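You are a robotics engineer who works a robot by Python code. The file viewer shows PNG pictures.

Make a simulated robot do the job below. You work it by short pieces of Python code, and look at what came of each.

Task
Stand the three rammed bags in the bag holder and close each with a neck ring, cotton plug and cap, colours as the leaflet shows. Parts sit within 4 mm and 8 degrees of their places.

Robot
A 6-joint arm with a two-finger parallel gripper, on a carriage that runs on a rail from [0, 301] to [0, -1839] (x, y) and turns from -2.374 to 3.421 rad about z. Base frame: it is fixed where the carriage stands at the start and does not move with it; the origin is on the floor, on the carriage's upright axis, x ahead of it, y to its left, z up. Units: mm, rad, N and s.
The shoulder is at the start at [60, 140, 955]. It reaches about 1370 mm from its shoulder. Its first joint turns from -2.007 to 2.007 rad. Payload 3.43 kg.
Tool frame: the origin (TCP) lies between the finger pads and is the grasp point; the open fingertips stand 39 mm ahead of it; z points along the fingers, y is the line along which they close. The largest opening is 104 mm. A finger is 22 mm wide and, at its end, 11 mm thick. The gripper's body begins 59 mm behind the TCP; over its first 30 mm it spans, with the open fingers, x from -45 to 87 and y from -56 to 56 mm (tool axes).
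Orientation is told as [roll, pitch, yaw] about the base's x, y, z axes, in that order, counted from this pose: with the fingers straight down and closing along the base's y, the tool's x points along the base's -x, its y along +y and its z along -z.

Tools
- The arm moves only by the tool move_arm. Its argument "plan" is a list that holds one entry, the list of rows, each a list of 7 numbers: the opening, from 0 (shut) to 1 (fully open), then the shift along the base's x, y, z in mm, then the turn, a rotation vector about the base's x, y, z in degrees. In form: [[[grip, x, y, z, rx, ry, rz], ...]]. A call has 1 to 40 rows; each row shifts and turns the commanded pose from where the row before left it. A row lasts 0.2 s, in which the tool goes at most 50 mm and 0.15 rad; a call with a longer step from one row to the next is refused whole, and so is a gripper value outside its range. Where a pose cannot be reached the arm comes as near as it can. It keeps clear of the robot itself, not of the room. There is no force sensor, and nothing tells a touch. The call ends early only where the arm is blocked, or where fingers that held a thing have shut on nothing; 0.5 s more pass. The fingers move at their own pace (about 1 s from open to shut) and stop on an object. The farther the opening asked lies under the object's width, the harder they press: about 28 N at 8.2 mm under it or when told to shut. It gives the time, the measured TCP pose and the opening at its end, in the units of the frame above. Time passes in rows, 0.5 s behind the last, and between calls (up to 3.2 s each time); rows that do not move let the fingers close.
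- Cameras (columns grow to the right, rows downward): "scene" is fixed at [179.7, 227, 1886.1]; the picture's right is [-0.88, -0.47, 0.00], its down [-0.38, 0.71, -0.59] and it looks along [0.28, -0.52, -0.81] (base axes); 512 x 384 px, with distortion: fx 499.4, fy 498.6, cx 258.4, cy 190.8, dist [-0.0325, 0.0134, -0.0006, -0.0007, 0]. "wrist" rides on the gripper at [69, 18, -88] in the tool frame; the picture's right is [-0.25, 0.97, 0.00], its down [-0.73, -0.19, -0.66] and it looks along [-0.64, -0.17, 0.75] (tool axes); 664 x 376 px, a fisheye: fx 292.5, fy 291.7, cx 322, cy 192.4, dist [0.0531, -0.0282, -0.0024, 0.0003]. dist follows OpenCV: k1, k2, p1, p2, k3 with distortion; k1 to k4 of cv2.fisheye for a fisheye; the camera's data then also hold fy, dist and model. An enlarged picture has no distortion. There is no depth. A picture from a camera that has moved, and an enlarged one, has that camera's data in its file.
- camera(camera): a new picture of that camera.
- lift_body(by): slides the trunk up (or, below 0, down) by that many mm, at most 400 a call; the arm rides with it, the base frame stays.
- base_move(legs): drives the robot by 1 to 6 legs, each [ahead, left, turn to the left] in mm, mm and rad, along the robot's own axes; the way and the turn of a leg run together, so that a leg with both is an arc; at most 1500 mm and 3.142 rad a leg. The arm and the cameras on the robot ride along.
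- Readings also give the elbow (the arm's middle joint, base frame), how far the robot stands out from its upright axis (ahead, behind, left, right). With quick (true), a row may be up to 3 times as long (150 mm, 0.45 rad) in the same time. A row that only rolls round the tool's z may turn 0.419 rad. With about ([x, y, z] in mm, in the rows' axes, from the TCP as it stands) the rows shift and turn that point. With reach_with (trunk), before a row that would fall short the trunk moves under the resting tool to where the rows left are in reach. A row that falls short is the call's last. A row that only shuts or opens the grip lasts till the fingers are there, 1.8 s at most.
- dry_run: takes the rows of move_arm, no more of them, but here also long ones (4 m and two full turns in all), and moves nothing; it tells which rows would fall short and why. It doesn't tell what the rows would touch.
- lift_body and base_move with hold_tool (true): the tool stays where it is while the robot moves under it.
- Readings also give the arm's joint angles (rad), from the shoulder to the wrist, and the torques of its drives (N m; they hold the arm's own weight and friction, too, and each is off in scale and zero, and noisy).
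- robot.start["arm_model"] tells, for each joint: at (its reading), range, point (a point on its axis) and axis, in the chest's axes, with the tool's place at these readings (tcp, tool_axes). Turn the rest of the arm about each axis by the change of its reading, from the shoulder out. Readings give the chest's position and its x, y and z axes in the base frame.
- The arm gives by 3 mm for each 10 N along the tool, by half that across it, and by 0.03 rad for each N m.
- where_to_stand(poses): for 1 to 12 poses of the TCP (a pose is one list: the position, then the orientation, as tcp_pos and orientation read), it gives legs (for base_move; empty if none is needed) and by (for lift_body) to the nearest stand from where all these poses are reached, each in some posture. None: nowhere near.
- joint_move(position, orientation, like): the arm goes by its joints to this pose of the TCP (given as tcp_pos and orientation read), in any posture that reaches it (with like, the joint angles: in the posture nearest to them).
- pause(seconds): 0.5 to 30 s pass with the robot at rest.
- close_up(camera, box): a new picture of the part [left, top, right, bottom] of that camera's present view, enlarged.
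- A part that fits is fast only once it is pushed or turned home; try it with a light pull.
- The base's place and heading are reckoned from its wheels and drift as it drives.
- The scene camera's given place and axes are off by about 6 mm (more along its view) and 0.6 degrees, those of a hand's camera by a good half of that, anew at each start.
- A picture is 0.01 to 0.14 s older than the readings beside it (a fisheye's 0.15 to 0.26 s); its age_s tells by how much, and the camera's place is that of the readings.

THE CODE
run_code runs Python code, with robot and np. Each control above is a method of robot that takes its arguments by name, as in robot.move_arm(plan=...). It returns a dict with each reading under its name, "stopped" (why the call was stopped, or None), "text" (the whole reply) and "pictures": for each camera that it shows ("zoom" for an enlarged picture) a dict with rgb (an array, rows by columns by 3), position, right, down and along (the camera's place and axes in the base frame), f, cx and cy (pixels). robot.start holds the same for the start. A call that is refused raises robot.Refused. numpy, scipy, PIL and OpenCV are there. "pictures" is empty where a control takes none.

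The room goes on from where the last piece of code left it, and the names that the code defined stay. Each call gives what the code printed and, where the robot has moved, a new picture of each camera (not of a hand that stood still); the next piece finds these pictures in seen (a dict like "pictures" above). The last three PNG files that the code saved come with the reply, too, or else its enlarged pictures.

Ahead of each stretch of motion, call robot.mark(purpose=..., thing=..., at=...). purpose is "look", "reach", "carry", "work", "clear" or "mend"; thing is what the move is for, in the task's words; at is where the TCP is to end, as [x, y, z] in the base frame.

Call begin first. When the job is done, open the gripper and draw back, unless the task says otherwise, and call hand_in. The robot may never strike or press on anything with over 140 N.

Request:
begin()

```text
The code runs in /workdir/runs/start0.
clock: 0.0
tcp_pos: [414.8, 278.5, 1198.1]
orientation: [0.0, -0.001, 0.0]
gripper_width: 103.9
joint angles: [-0.372, -0.094, 0.0, 2.295, 0.0, 0.941, 0.372]
joint torques: [-0.23, -10.83, 0.69, -14.15, 0.07, 0.21, -0.12]
elbow: [42.2, 129.5, 1649.2]
trunk travel left (down, up): [-570.0, 420.0]
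robot x, y, heading: [2.7, 137.5, -0.001]
stands out: [484.0, 305.0, 423.0, 2209.0]
chest position: [0.8, 140.6, 955.3]
chest axes: [[1.0, 0.0, 0.0], [0.0, 1.0, 0.0], [0.0, 0.0, 1.0]]
at 0 s; pictures: scene, wrist
```

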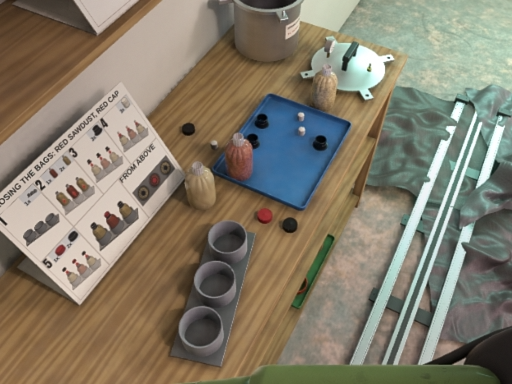

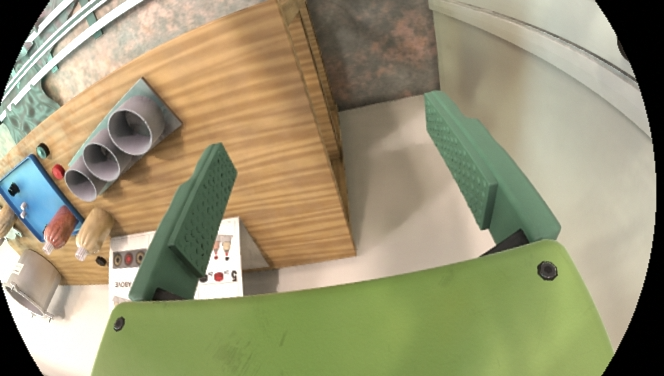

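```python
from PIL import Image
import cv2, json
print({k:v for k,v in robot.start.items() if k not in ('pictures',)})
for k,v in robot.start['pictures'].items():
    print(k,{a:b for a,b in v.items() if a!='rgb'})
z1=robot.close_up(camera='scene',box=[0,80,200,310])
z2=robot.close_up(camera='scene',box=[170,50,370,240])
z3=robot.close_up(camera='scene',box=[150,200,350,380])
print({a:b for a,b in z1['pictures']['zoom'].items() if a!='rgb'}, z1['pictures']['zoom']['rgb'].shape)
```

```text
{'stopped': None, 'text': 'clock: 0.0\ntcp_pos: [414.8, 278.5, 1198.1]\norientation: [0.0, -0.001, 0.0]\ngripper_width: 103.9\njoint angles: [-0.372, -0.094, 0.0, 2.295, 0.0, 0.941, 0.372]\njoint torques: [-0.23, -10.83, 0.69, -14.15, 0.07, 0.21, -0.12]\nelbow: [42.2, 129.5, 1649.2]\ntrunk travel left (down, up): [-570.0, 420.0]\nrobot x, y, heading: [2.7, 137.5, -0.001]\nstands out: [484.0, 305.0, 423.0, 2209.0]\nchest position: [0.8, 140.6, 955.3]\nchest axes: [[1.0, 0.0, 0.0], [0.0, 1.0, 0.0], [0.0, 0.0, 1.0]]', 'clock': 0.0, 'tcp_pos': [414.8, 278.5, 1198.1], 'orientation': [0.0, -0.001, 0.0], 'gripper_width': 103.9, 'joint angles': [-0.372, -0.094, 0.0, 2.295, 0.0, 0.941, 0.372], 'joint torques': [-0.23, -10.83, 0.69, -14.15, 0.07, 0.21, -0.12], 'elbow': [42.2, 129.5, 1649.2], 'trunk travel left (down, up)': [-570.0, 420.0], 'robot x, y, heading': [2.7, 137.5, -0.001], 'stands out': [484.0, 305.0, 423.0, 2209.0], 'chest position': [0.8, 140.6, 955.3], 'chest axes': [[1.0, 0.0, 0.0], [0.0, 1.0, 0.0], [0.0, 0.0, 1.0]], 'arm_model': {'at': [-0.37228, -0.0939, 0.0, 2.29458, 0.0, 0.94091, 0.37228], 'range': [[-1.95477, 1.95477], [-0.31416, 2.70526], [0.0, 0.0], [0.03491, 2.56563], [-2.86234, 2.86234], [-2.00713, 2.00713], [-3.00197, 3.00197]], 'point': [[60.0, 0.0, -100.0], [60.0, 0.0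, 0.0], [41.9, -7.1, 206.1], [42.8, -6.7, 691.3], [179.1, 46.5, 642.1], [414.5, 138.4, 457.8], [414.5, 138.4, 387.8]], 'axis': [[0.0, 0.0, -1.0], [-0.3637, 0.9315, 0.0], [0.0, 0.0, 0.0], [-0.3637, 0.9315, 0.0], [0.7528, 0.2939, -0.5891], [-0.3637, 0.9315, 0.0], [0.0001, 0.0, -1.0]], 'slides': [False, False, False, False, False, False, False], 'tcp': [414.5, 138.4, 243.4], 'tool_axes': [[-1.0, 0.0, -0.0001], [0.0, 1.0, 0.0], [0.0001, 0.0, -1.0]]}}
scene {'position': array([ 179.7,  227. , 1886.1]), 'right': array([-0.8835, -0.4685,  0.    ]), 'down': array([-0.3771,  0.7113, -0.5931]), 'along': array([ 0.2779, -0.524 , -0.8051]), 'f': 499.4, 'cx': 258.4, 'cy': 190.8, 'fy': 498.6, 'dist': array([-0.0325,  0.0134, -0.0006, -0.0007,  0.    ]), 'model': 'radial', 'age_s': 0.035}
wrist {'position': array([ 347.8,  295.9, 1287. ]), 'right': array([0.2526, 0.9676, 0.001 ]), 'down': array([ 0.7286, -0.1908,  0.6579]), 'along': array([ 0.6367, -0.1655, -0.7531]), 'f': 292.5, 'cx': 322.0, 'cy': 192.4, 'fy': 291.7, 'dist': array([ 0.0531, -0.0282, -0.0024,  0.0003]), 'model': 'fisheye', 'age_s': 0.164}
{'position': array([ 179.7,  227. , 1886.1]), 'right': array([-0.8835, -0.4685,  0.    ]), 'down': array([-0.3771,  0.7113, -0.5931]), 'along': array([ 0.2779, -0.524 , -0.8051]), 'f': 825.5, 'cx': 436.5, 'cy': 184.7, 'age_s': 0.035} (384, 512, 3)
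at 0 s; pictures: 002_zoom.png, 003_zoom.png, 004_zoom.png
```

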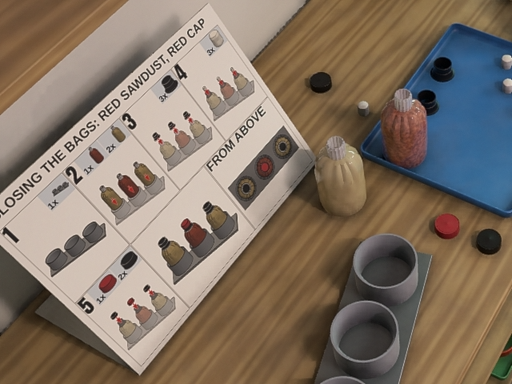

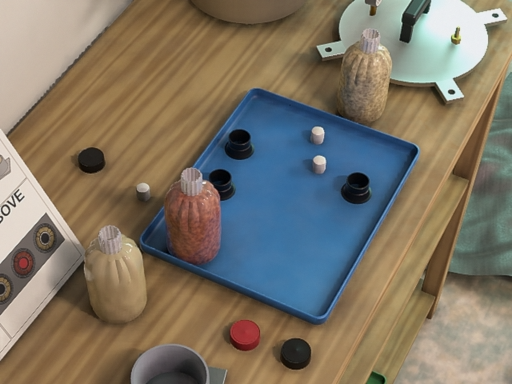

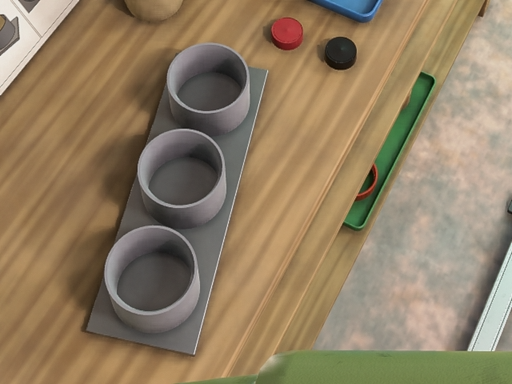

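```python
def zoom(box,cam='scene',name=None,up=2):
    z=robot.close_up(camera=cam,box=[int(b) for b in box])['pictures']['zoom']
    if name:
        im=Image.fromarray(z['rgb']); im.resize((im.width*up,im.height*up),Image.LANCZOS).save(name)
    return z
a=zoom([70,85,170,175],name='a.png')
b=zoom([10,145,110,245],name='b.png')
c=zoom([50,195,150,300],name='c.png')
```

```text
at 0 s; pictures: a.png, b.png, c.png
```

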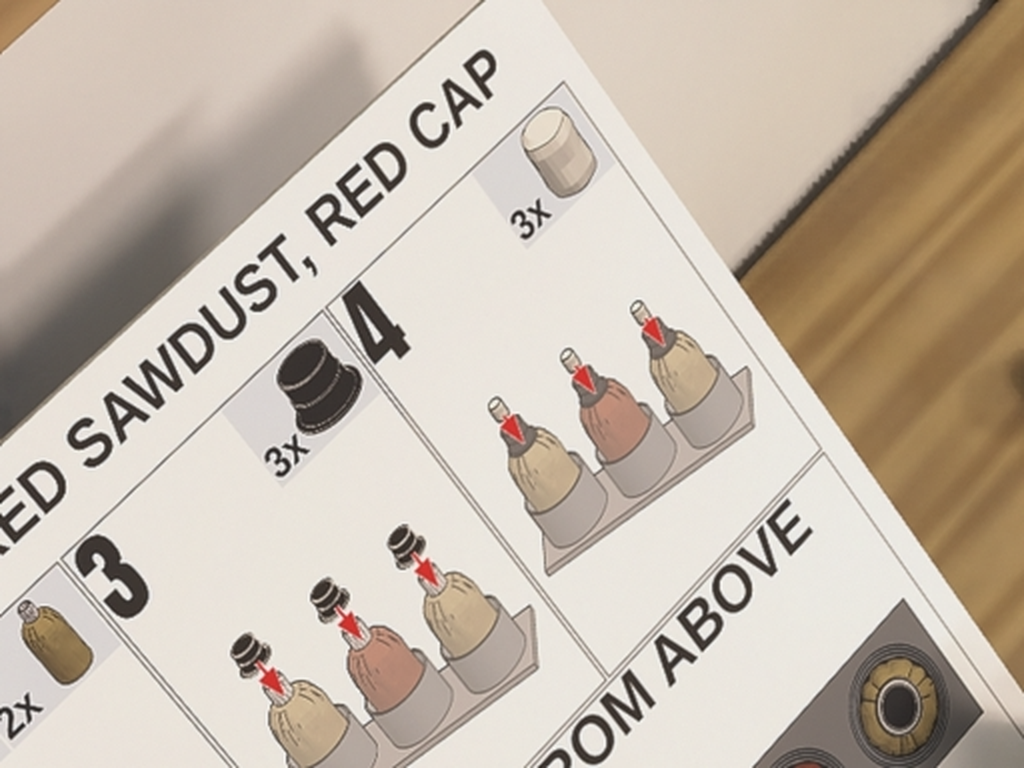

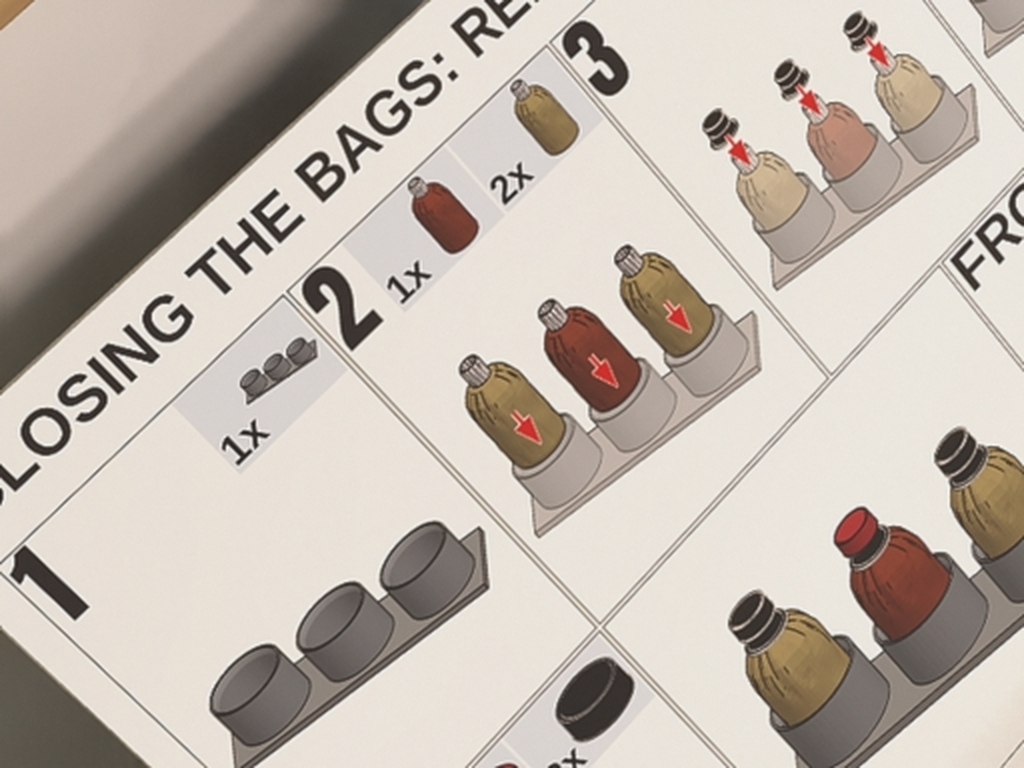

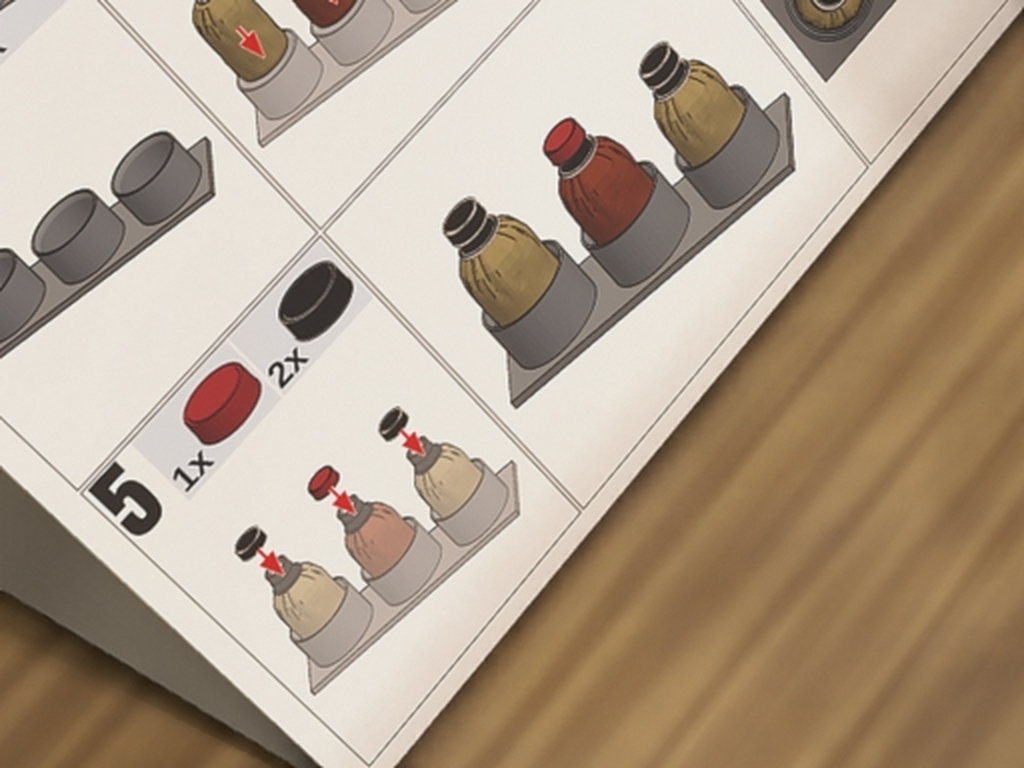

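```python
Z={}
Z['red']=zoom([200,112,286,182],name='a.png')
Z['tray2']=zoom([270,95,356,159],name='b.png')
Z['tan1']=zoom([160,148,246,212],name='c.png')
```

```text
at 0 s; pictures: a.png, b.png, c.png
```

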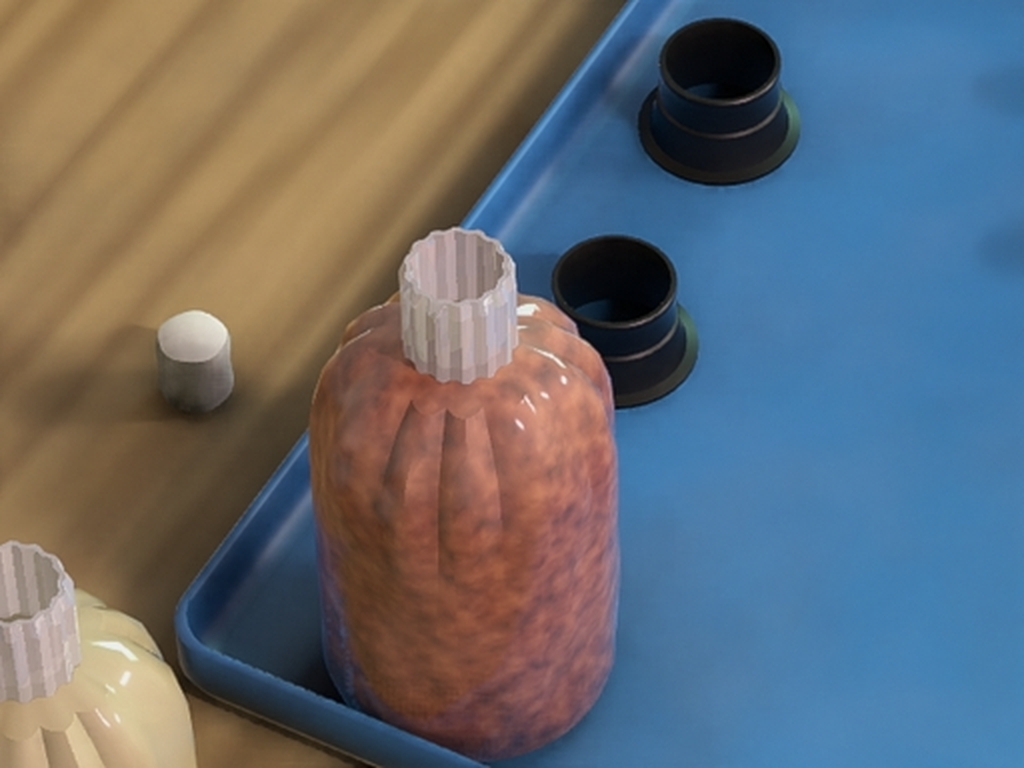

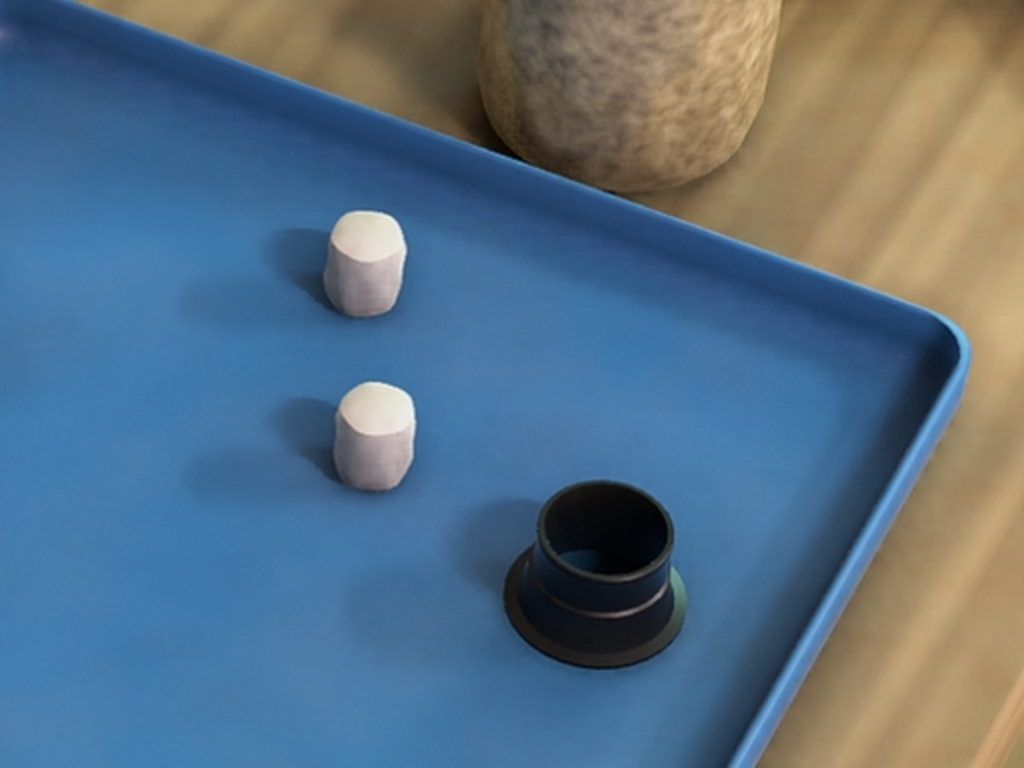

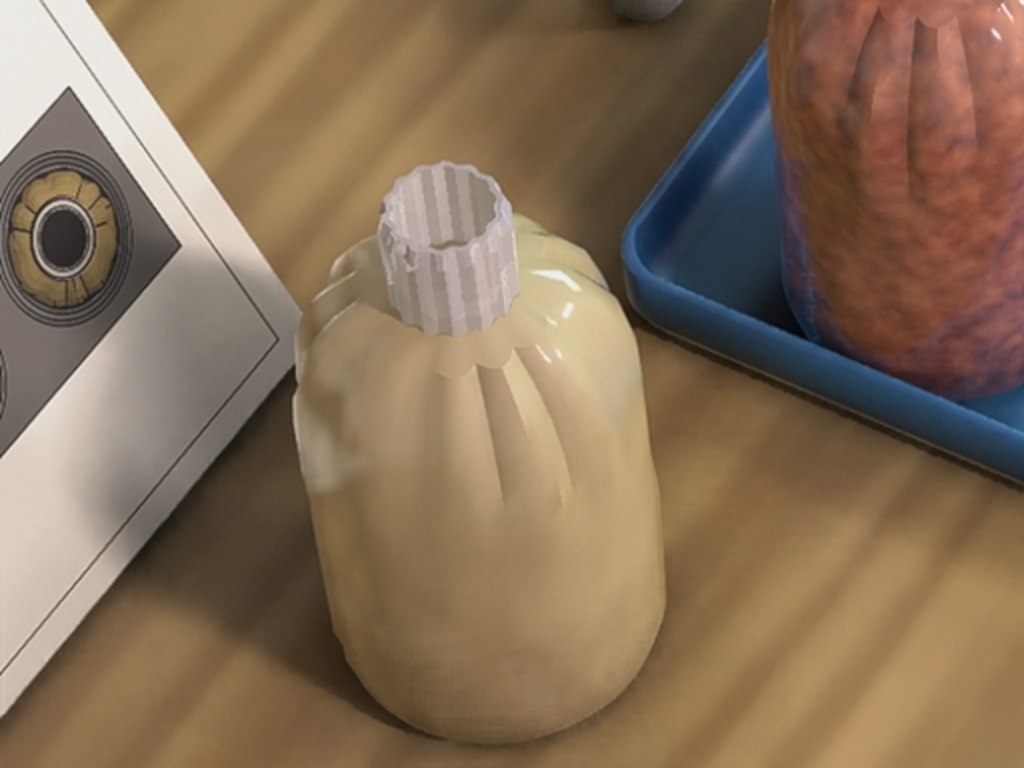

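```python
Z['tan2']=zoom([282,56,368,120],name='a.png')
Z['caps']=zoom([234,188,320,252],name='b.png')
Z['holder']=zoom([115,212,315,372],name='c.png')
```

```text
at 0 s; pictures: a.png, b.png, c.png
```

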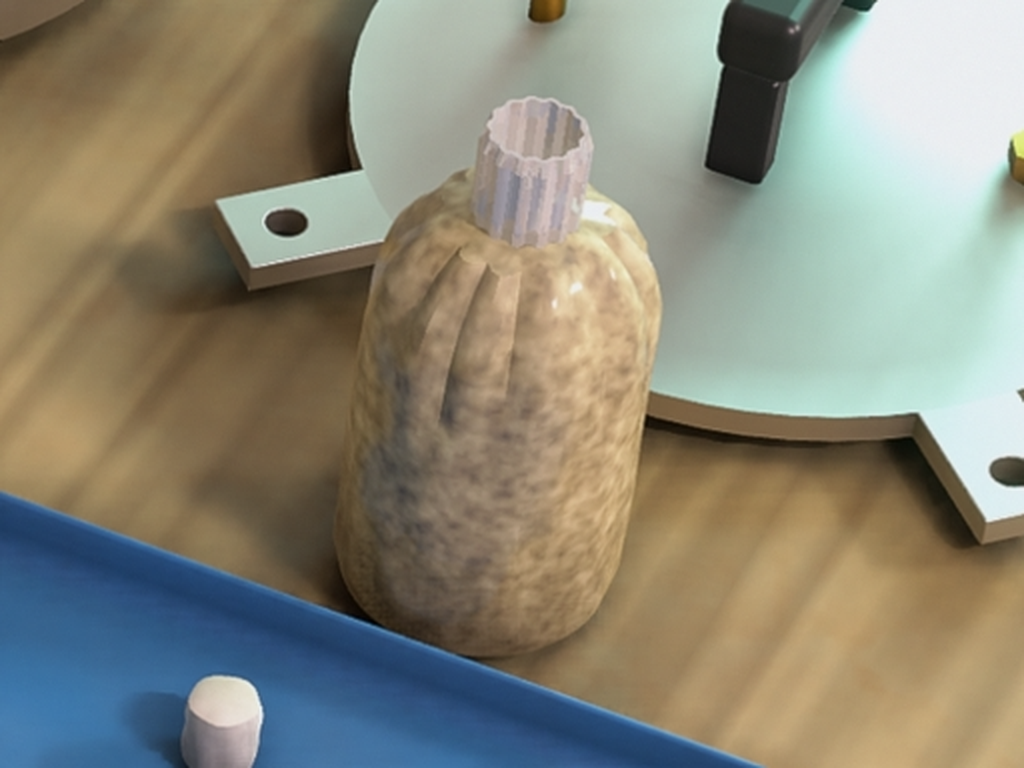

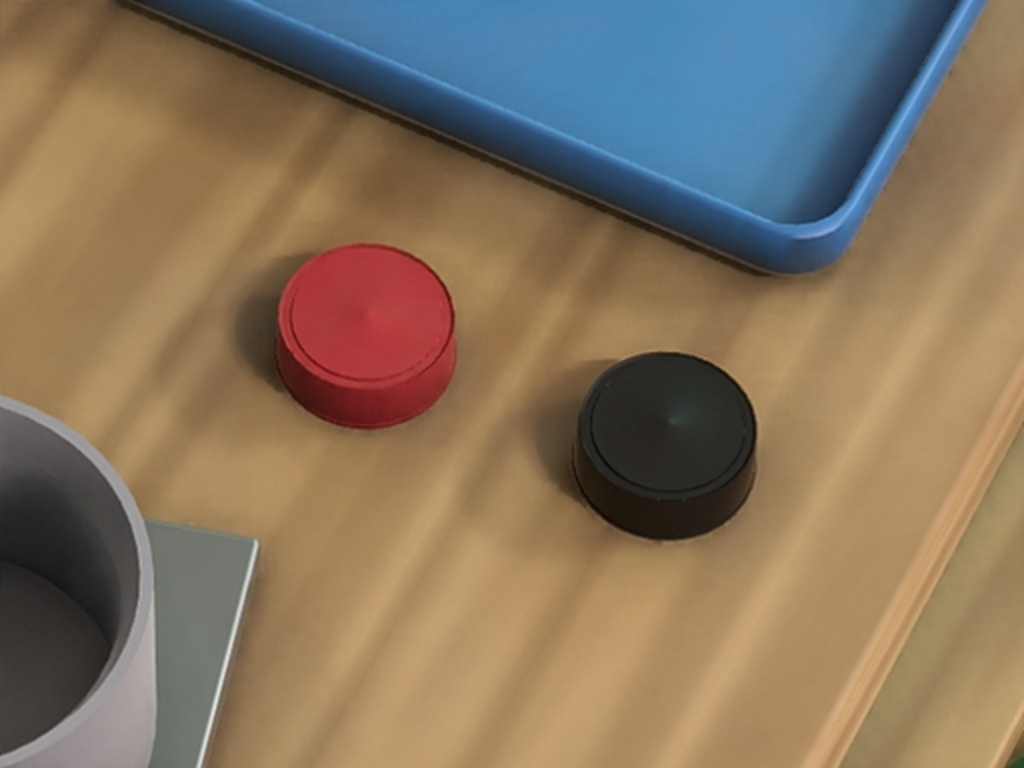

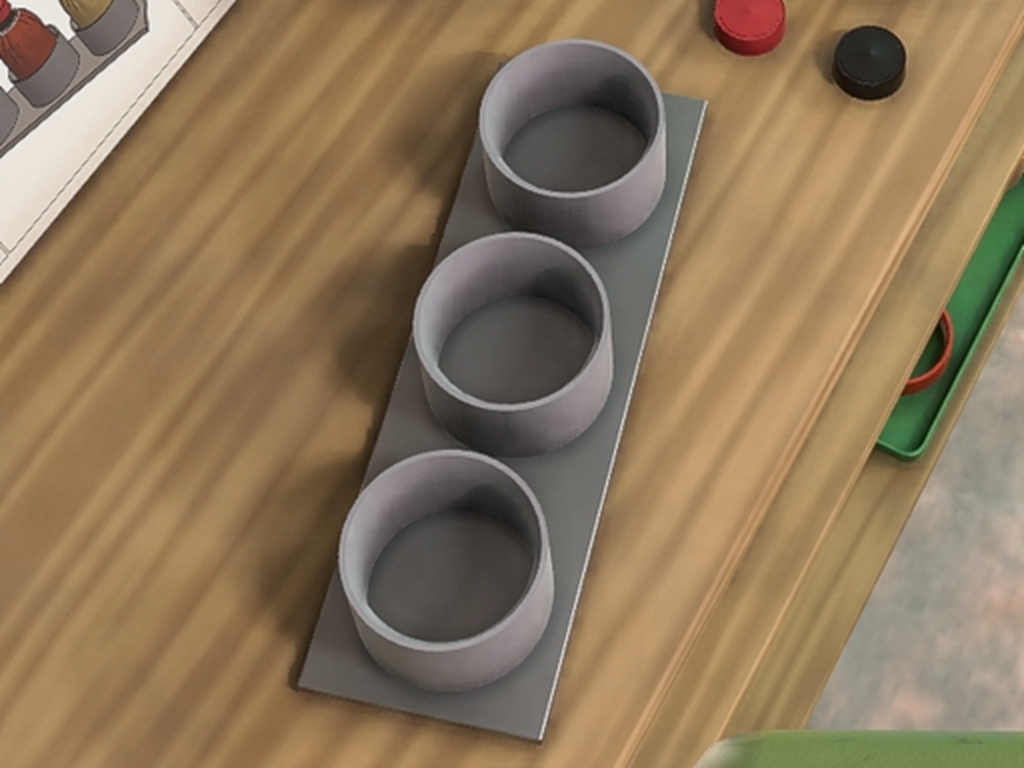

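```python
W={}
W['holder']=zoom([55,70,195,205],cam='wrist',name='a.png')
W['bags']=zoom([25,185,135,275],cam='wrist',name='b.png')
W['tray']=zoom([0,135,85,245],cam='wrist',name='c.png')
for k in W: print({a:b for a,b in W[k].items() if a!='rgb'},W[k]['rgb'].shape)
```

```text
{'position': array([ 347.8,  295.9, 1287. ]), 'right': array([0.2526, 0.9676, 0.001 ]), 'down': array([ 0.7286, -0.1908,  0.6579]), 'along': array([ 0.6367, -0.1655, -0.7531]), 'f': 736.8, 'cx': 1002.3, 'cy': 540.7, 'age_s': 0.164} (664, 664, 3)
{'position': array([ 347.8,  295.9, 1287. ]), 'right': array([0.2526, 0.9676, 0.001 ]), 'down': array([ 0.7286, -0.1908,  0.6579]), 'along': array([ 0.6367, -0.1655, -0.7531]), 'f': 753.6, 'cx': 1212.3, 'cy': 177.3, 'age_s': 0.164} (664, 664, 3)
{'position': array([ 347.8,  295.9, 1287. ]), 'right': array([0.2526, 0.9676, 0.001 ]), 'down': array([ 0.7286, -0.1908,  0.6579]), 'along': array([ 0.6367, -0.1655, -0.7531]), 'f': 734.7, 'cx': 1409.9, 'cy': 343.0, 'age_s': 0.164} (664, 664, 3)
at 0 s; pictures: a.png, b.png, c.png
```

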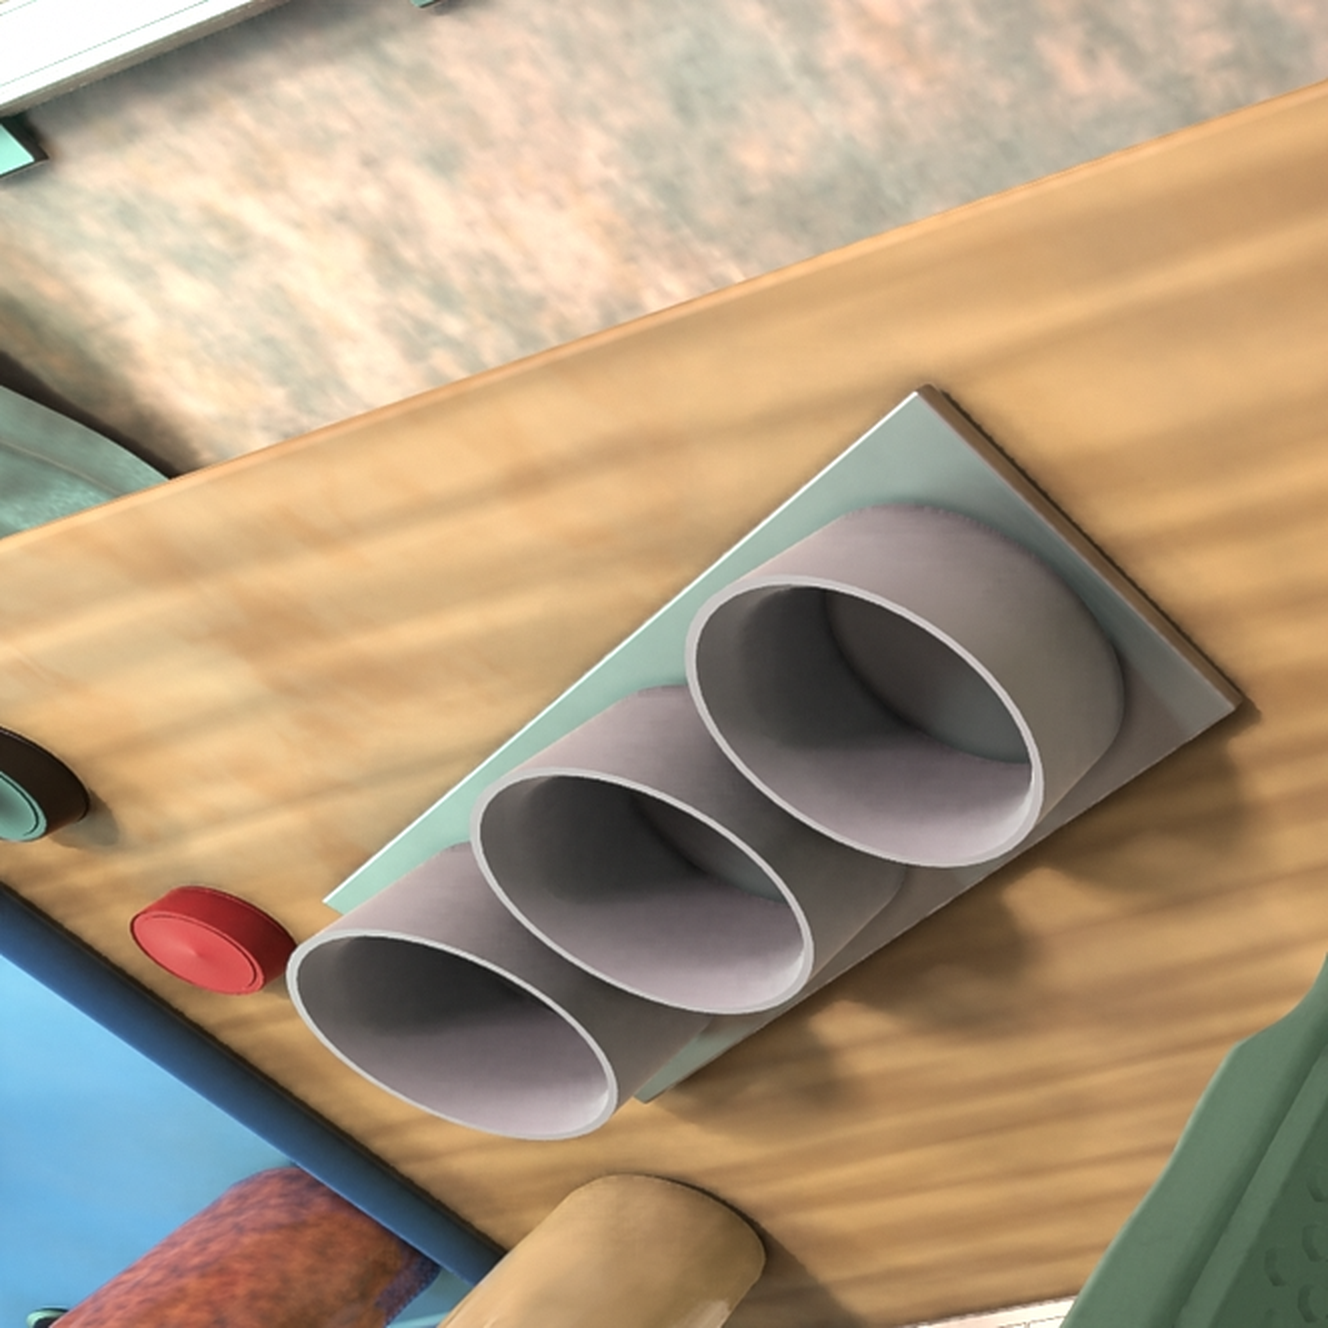

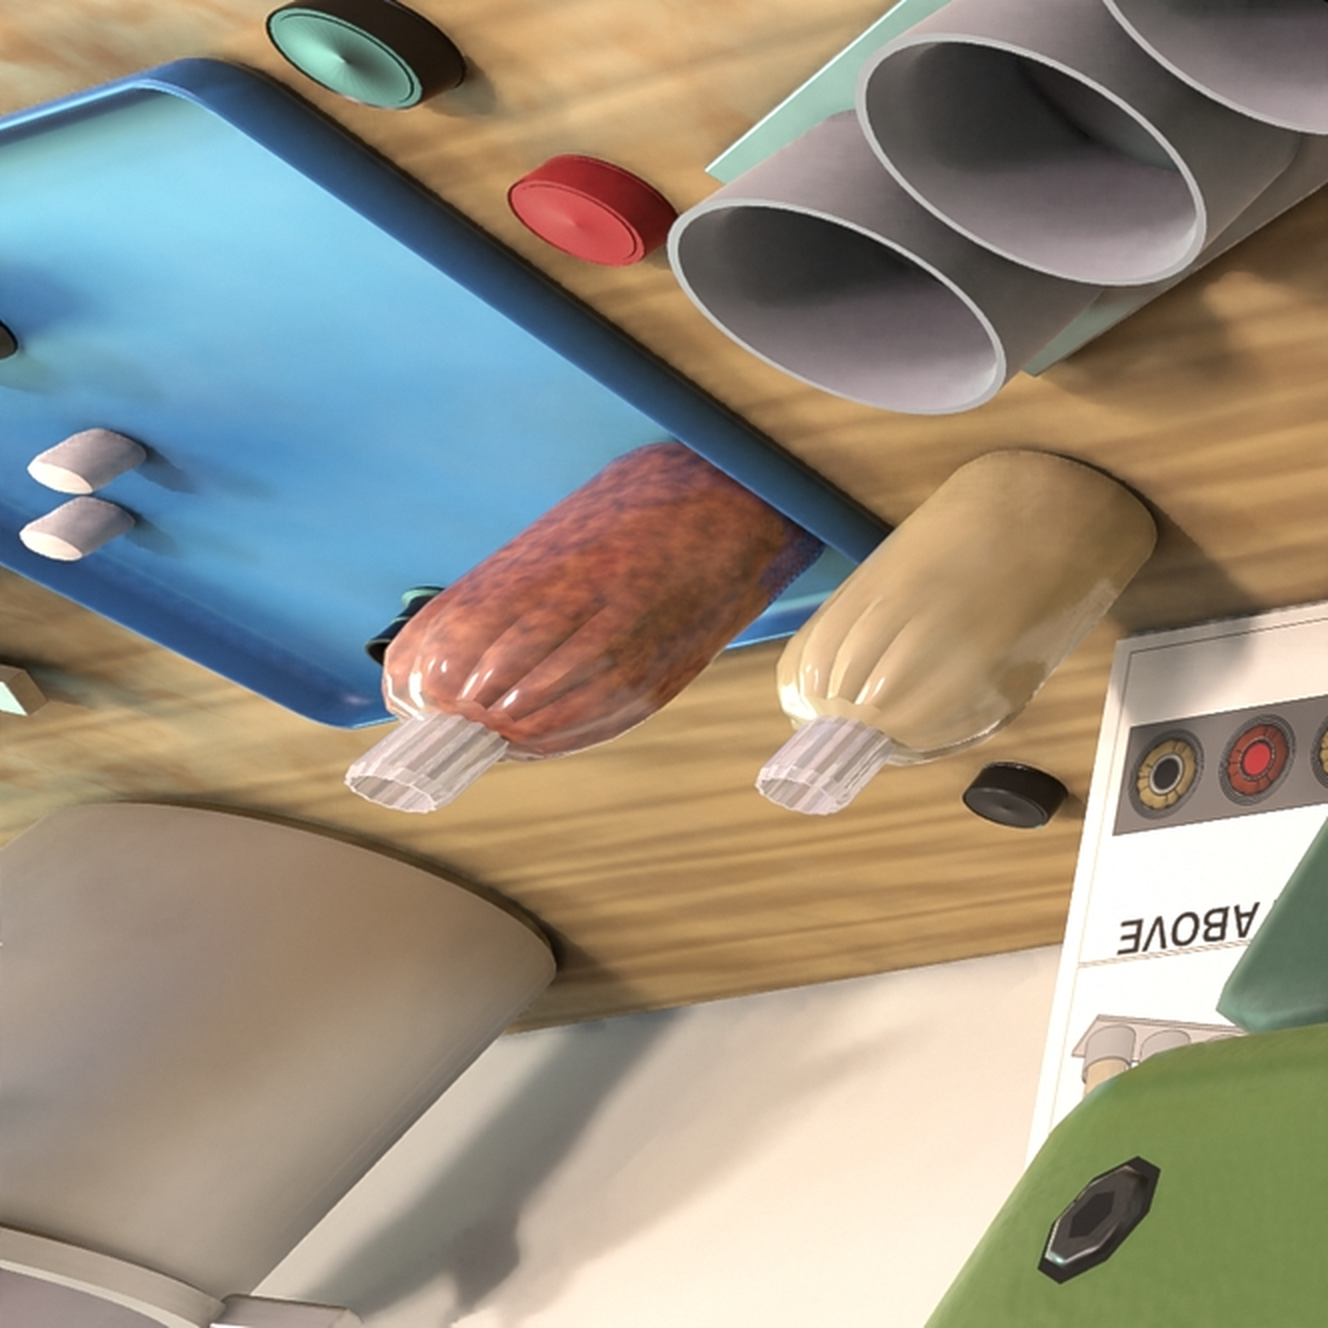

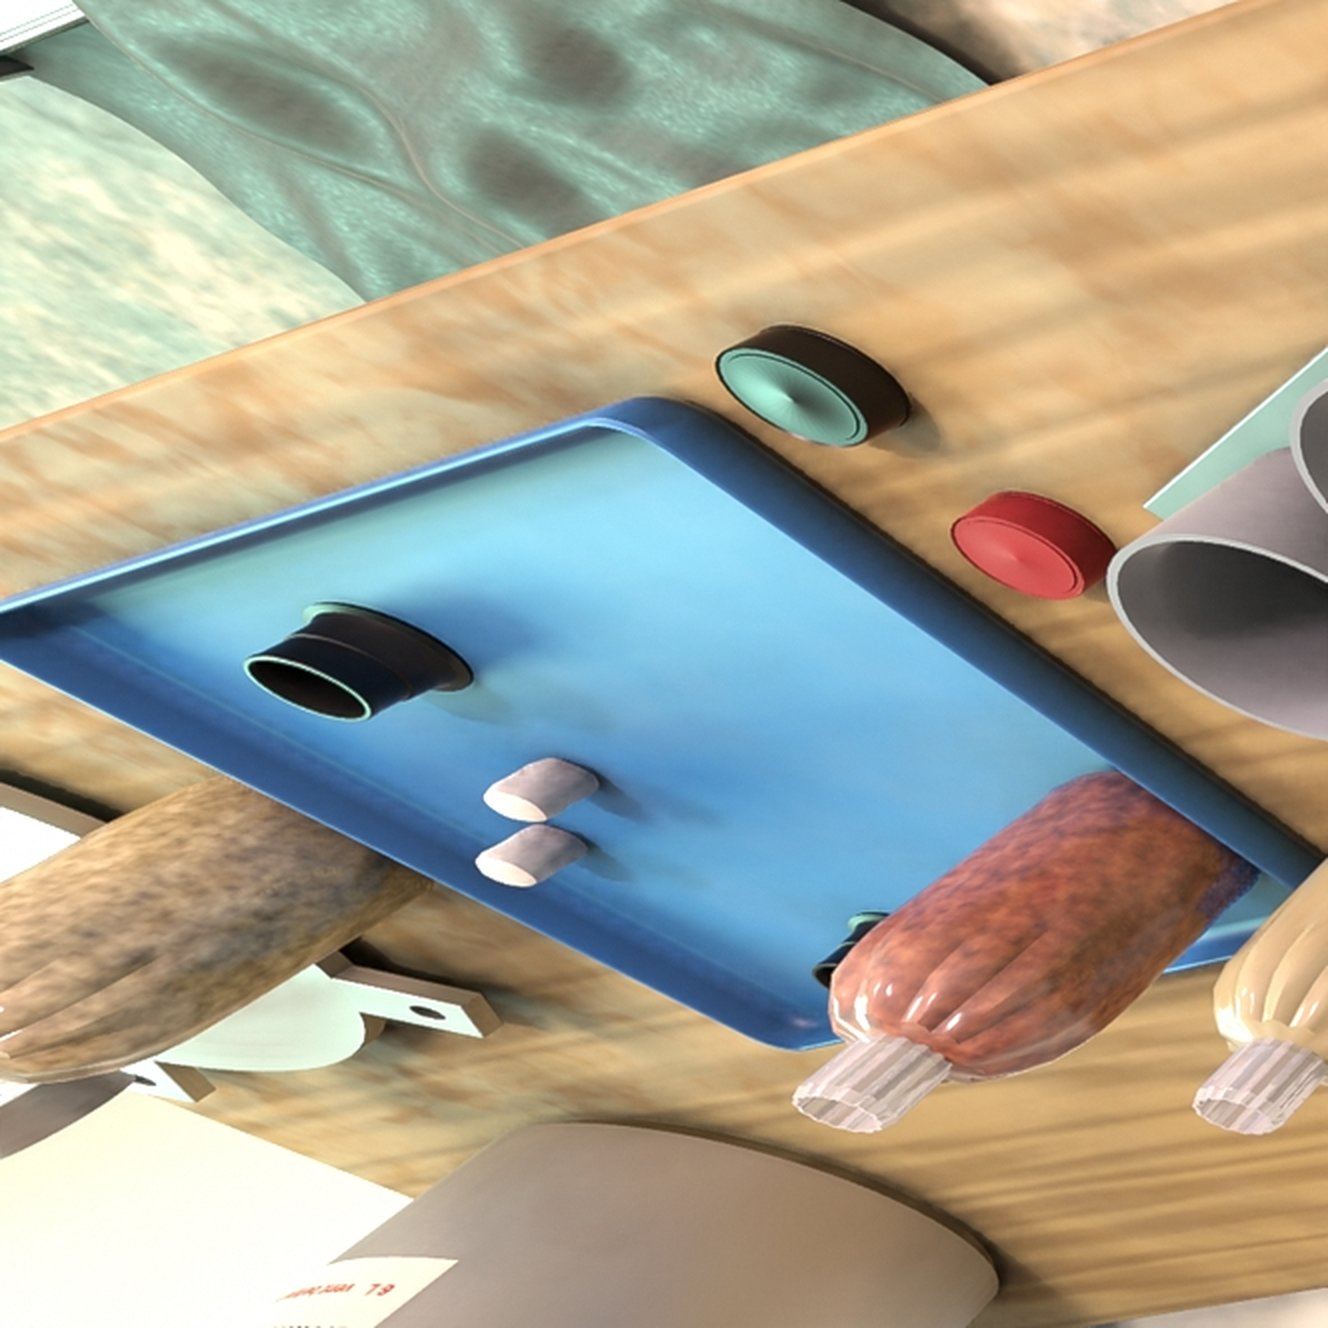

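```python
np.set_printoptions(precision=2,suppress=True,linewidth=160)
from scipy.spatial.transform import Rotation as Rot
from scipy.optimize import least_squares
def Rc(p):
    M=np.array([p['right'],p['down'],p['along']]).T
    U,S,Vt=np.linalg.svd(M); return U@Vt
def ray(p,u,v,up=2):
    u=(u+0.5)/up-0.5; v=(v+0.5)/up-0.5
    d=Rc(p)@np.array([(u-p['cx'])/p['f'],(v-p['cy'])/p['f'],1.0])
    return np.array(p['position'],float),d/np.linalg.norm(d)
def tri(rays):
    A=np.zeros((3,3));b=np.zeros(3)
    for o,d in rays:
        M=np.eye(3)-np.outer(d,d);A+=M;b+=M@o
    P=np.linalg.solve(A,b)
    return P,np.array([np.linalg.norm(np.cross(P-o,d)) for o,d in rays])
def onz(r,z):
    o,d=r; return o+d*(z-o[2])/d[2]
pairs={'redcap':[(Z['caps'],366,316),(W['tray'],1016,556)],
'blkcap':[(Z['caps'],668,423),(W['tray'],793,398)],
'ringC':[(Z['tray2'],605,530),(W['tray'],308,686)],
'plugA':[(Z['tray2'],377,408),(W['tray'],515,806)],
'plugB':[(Z['tray2'],368,235),(W['tray'],506,871)],
'redbag':[(Z['red'],457,267),(W['bags'],391,794)],
'tan1':[(Z['tan1'],445,208),(W['bags'],799,796)],
'cup1':[(Z['holder'],444,549),(W['holder'],858,725)],
'cup2':[(Z['holder'],511,320),(W['holder'],638,893)],
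'cup3':[(Z['holder'],571,117),(W['holder'],448,1037)],
'cornerA':[(Z['holder'],541,738),(W['holder'],917,392)],
'cornerB':[(Z['holder'],299,684),(W['holder'],1234,707)],
'cornerC':[(Z['holder'],706,101),(W['holder'],324,902)],
}
for k,v in pairs.items(): print(k,*tri([ray(*a) for a in v]))
```

```text
redcap [ 479.23 -371.6   881.31] [0.68 0.68]
blkcap [ 414.76 -377.98  880.01] [0.08 0.08]
ringC [ 454.12 -646.87  895.95] [0.32 0.32]
plugA [ 516.51 -659.92  892.59] [0.11 0.11]
plugB [ 541.7  -708.97  892.9 ] [0.13 0.13]
redbag [ 601.48 -465.36 1006.47] [0.4 0.4]
tan1 [ 642.09 -347.82 1001.3 ] [0.52 0.52]
cup1 [452.   -44.37 931.22] [1.42 1.42]
cup2 [ 481.57 -148.12  929.02] [1.72 1.72]
cup3 [ 510.4  -251.05  929.18] [1.78 1.78]
cornerA [389.87  -9.27 877.09] [0.06 0.06]
cornerB [490.28  19.77 879.12] [1.06 1.06]
cornerC [ 475.66 -316.74  876.73] [0.21 0.21]
at 0 s; pictures: none, as the robot has not moved
```

```python
Z['shelf']=zoom([0,0,180,135],name='a.png')
W['fl']=zoom([125,130,275,310],cam='wrist',name='b.png')
W['fr']=zoom([410,80,570,260],cam='wrist',name='c.png')
```

```text
at 0 s; pictures: a.png, b.png, c.png
```

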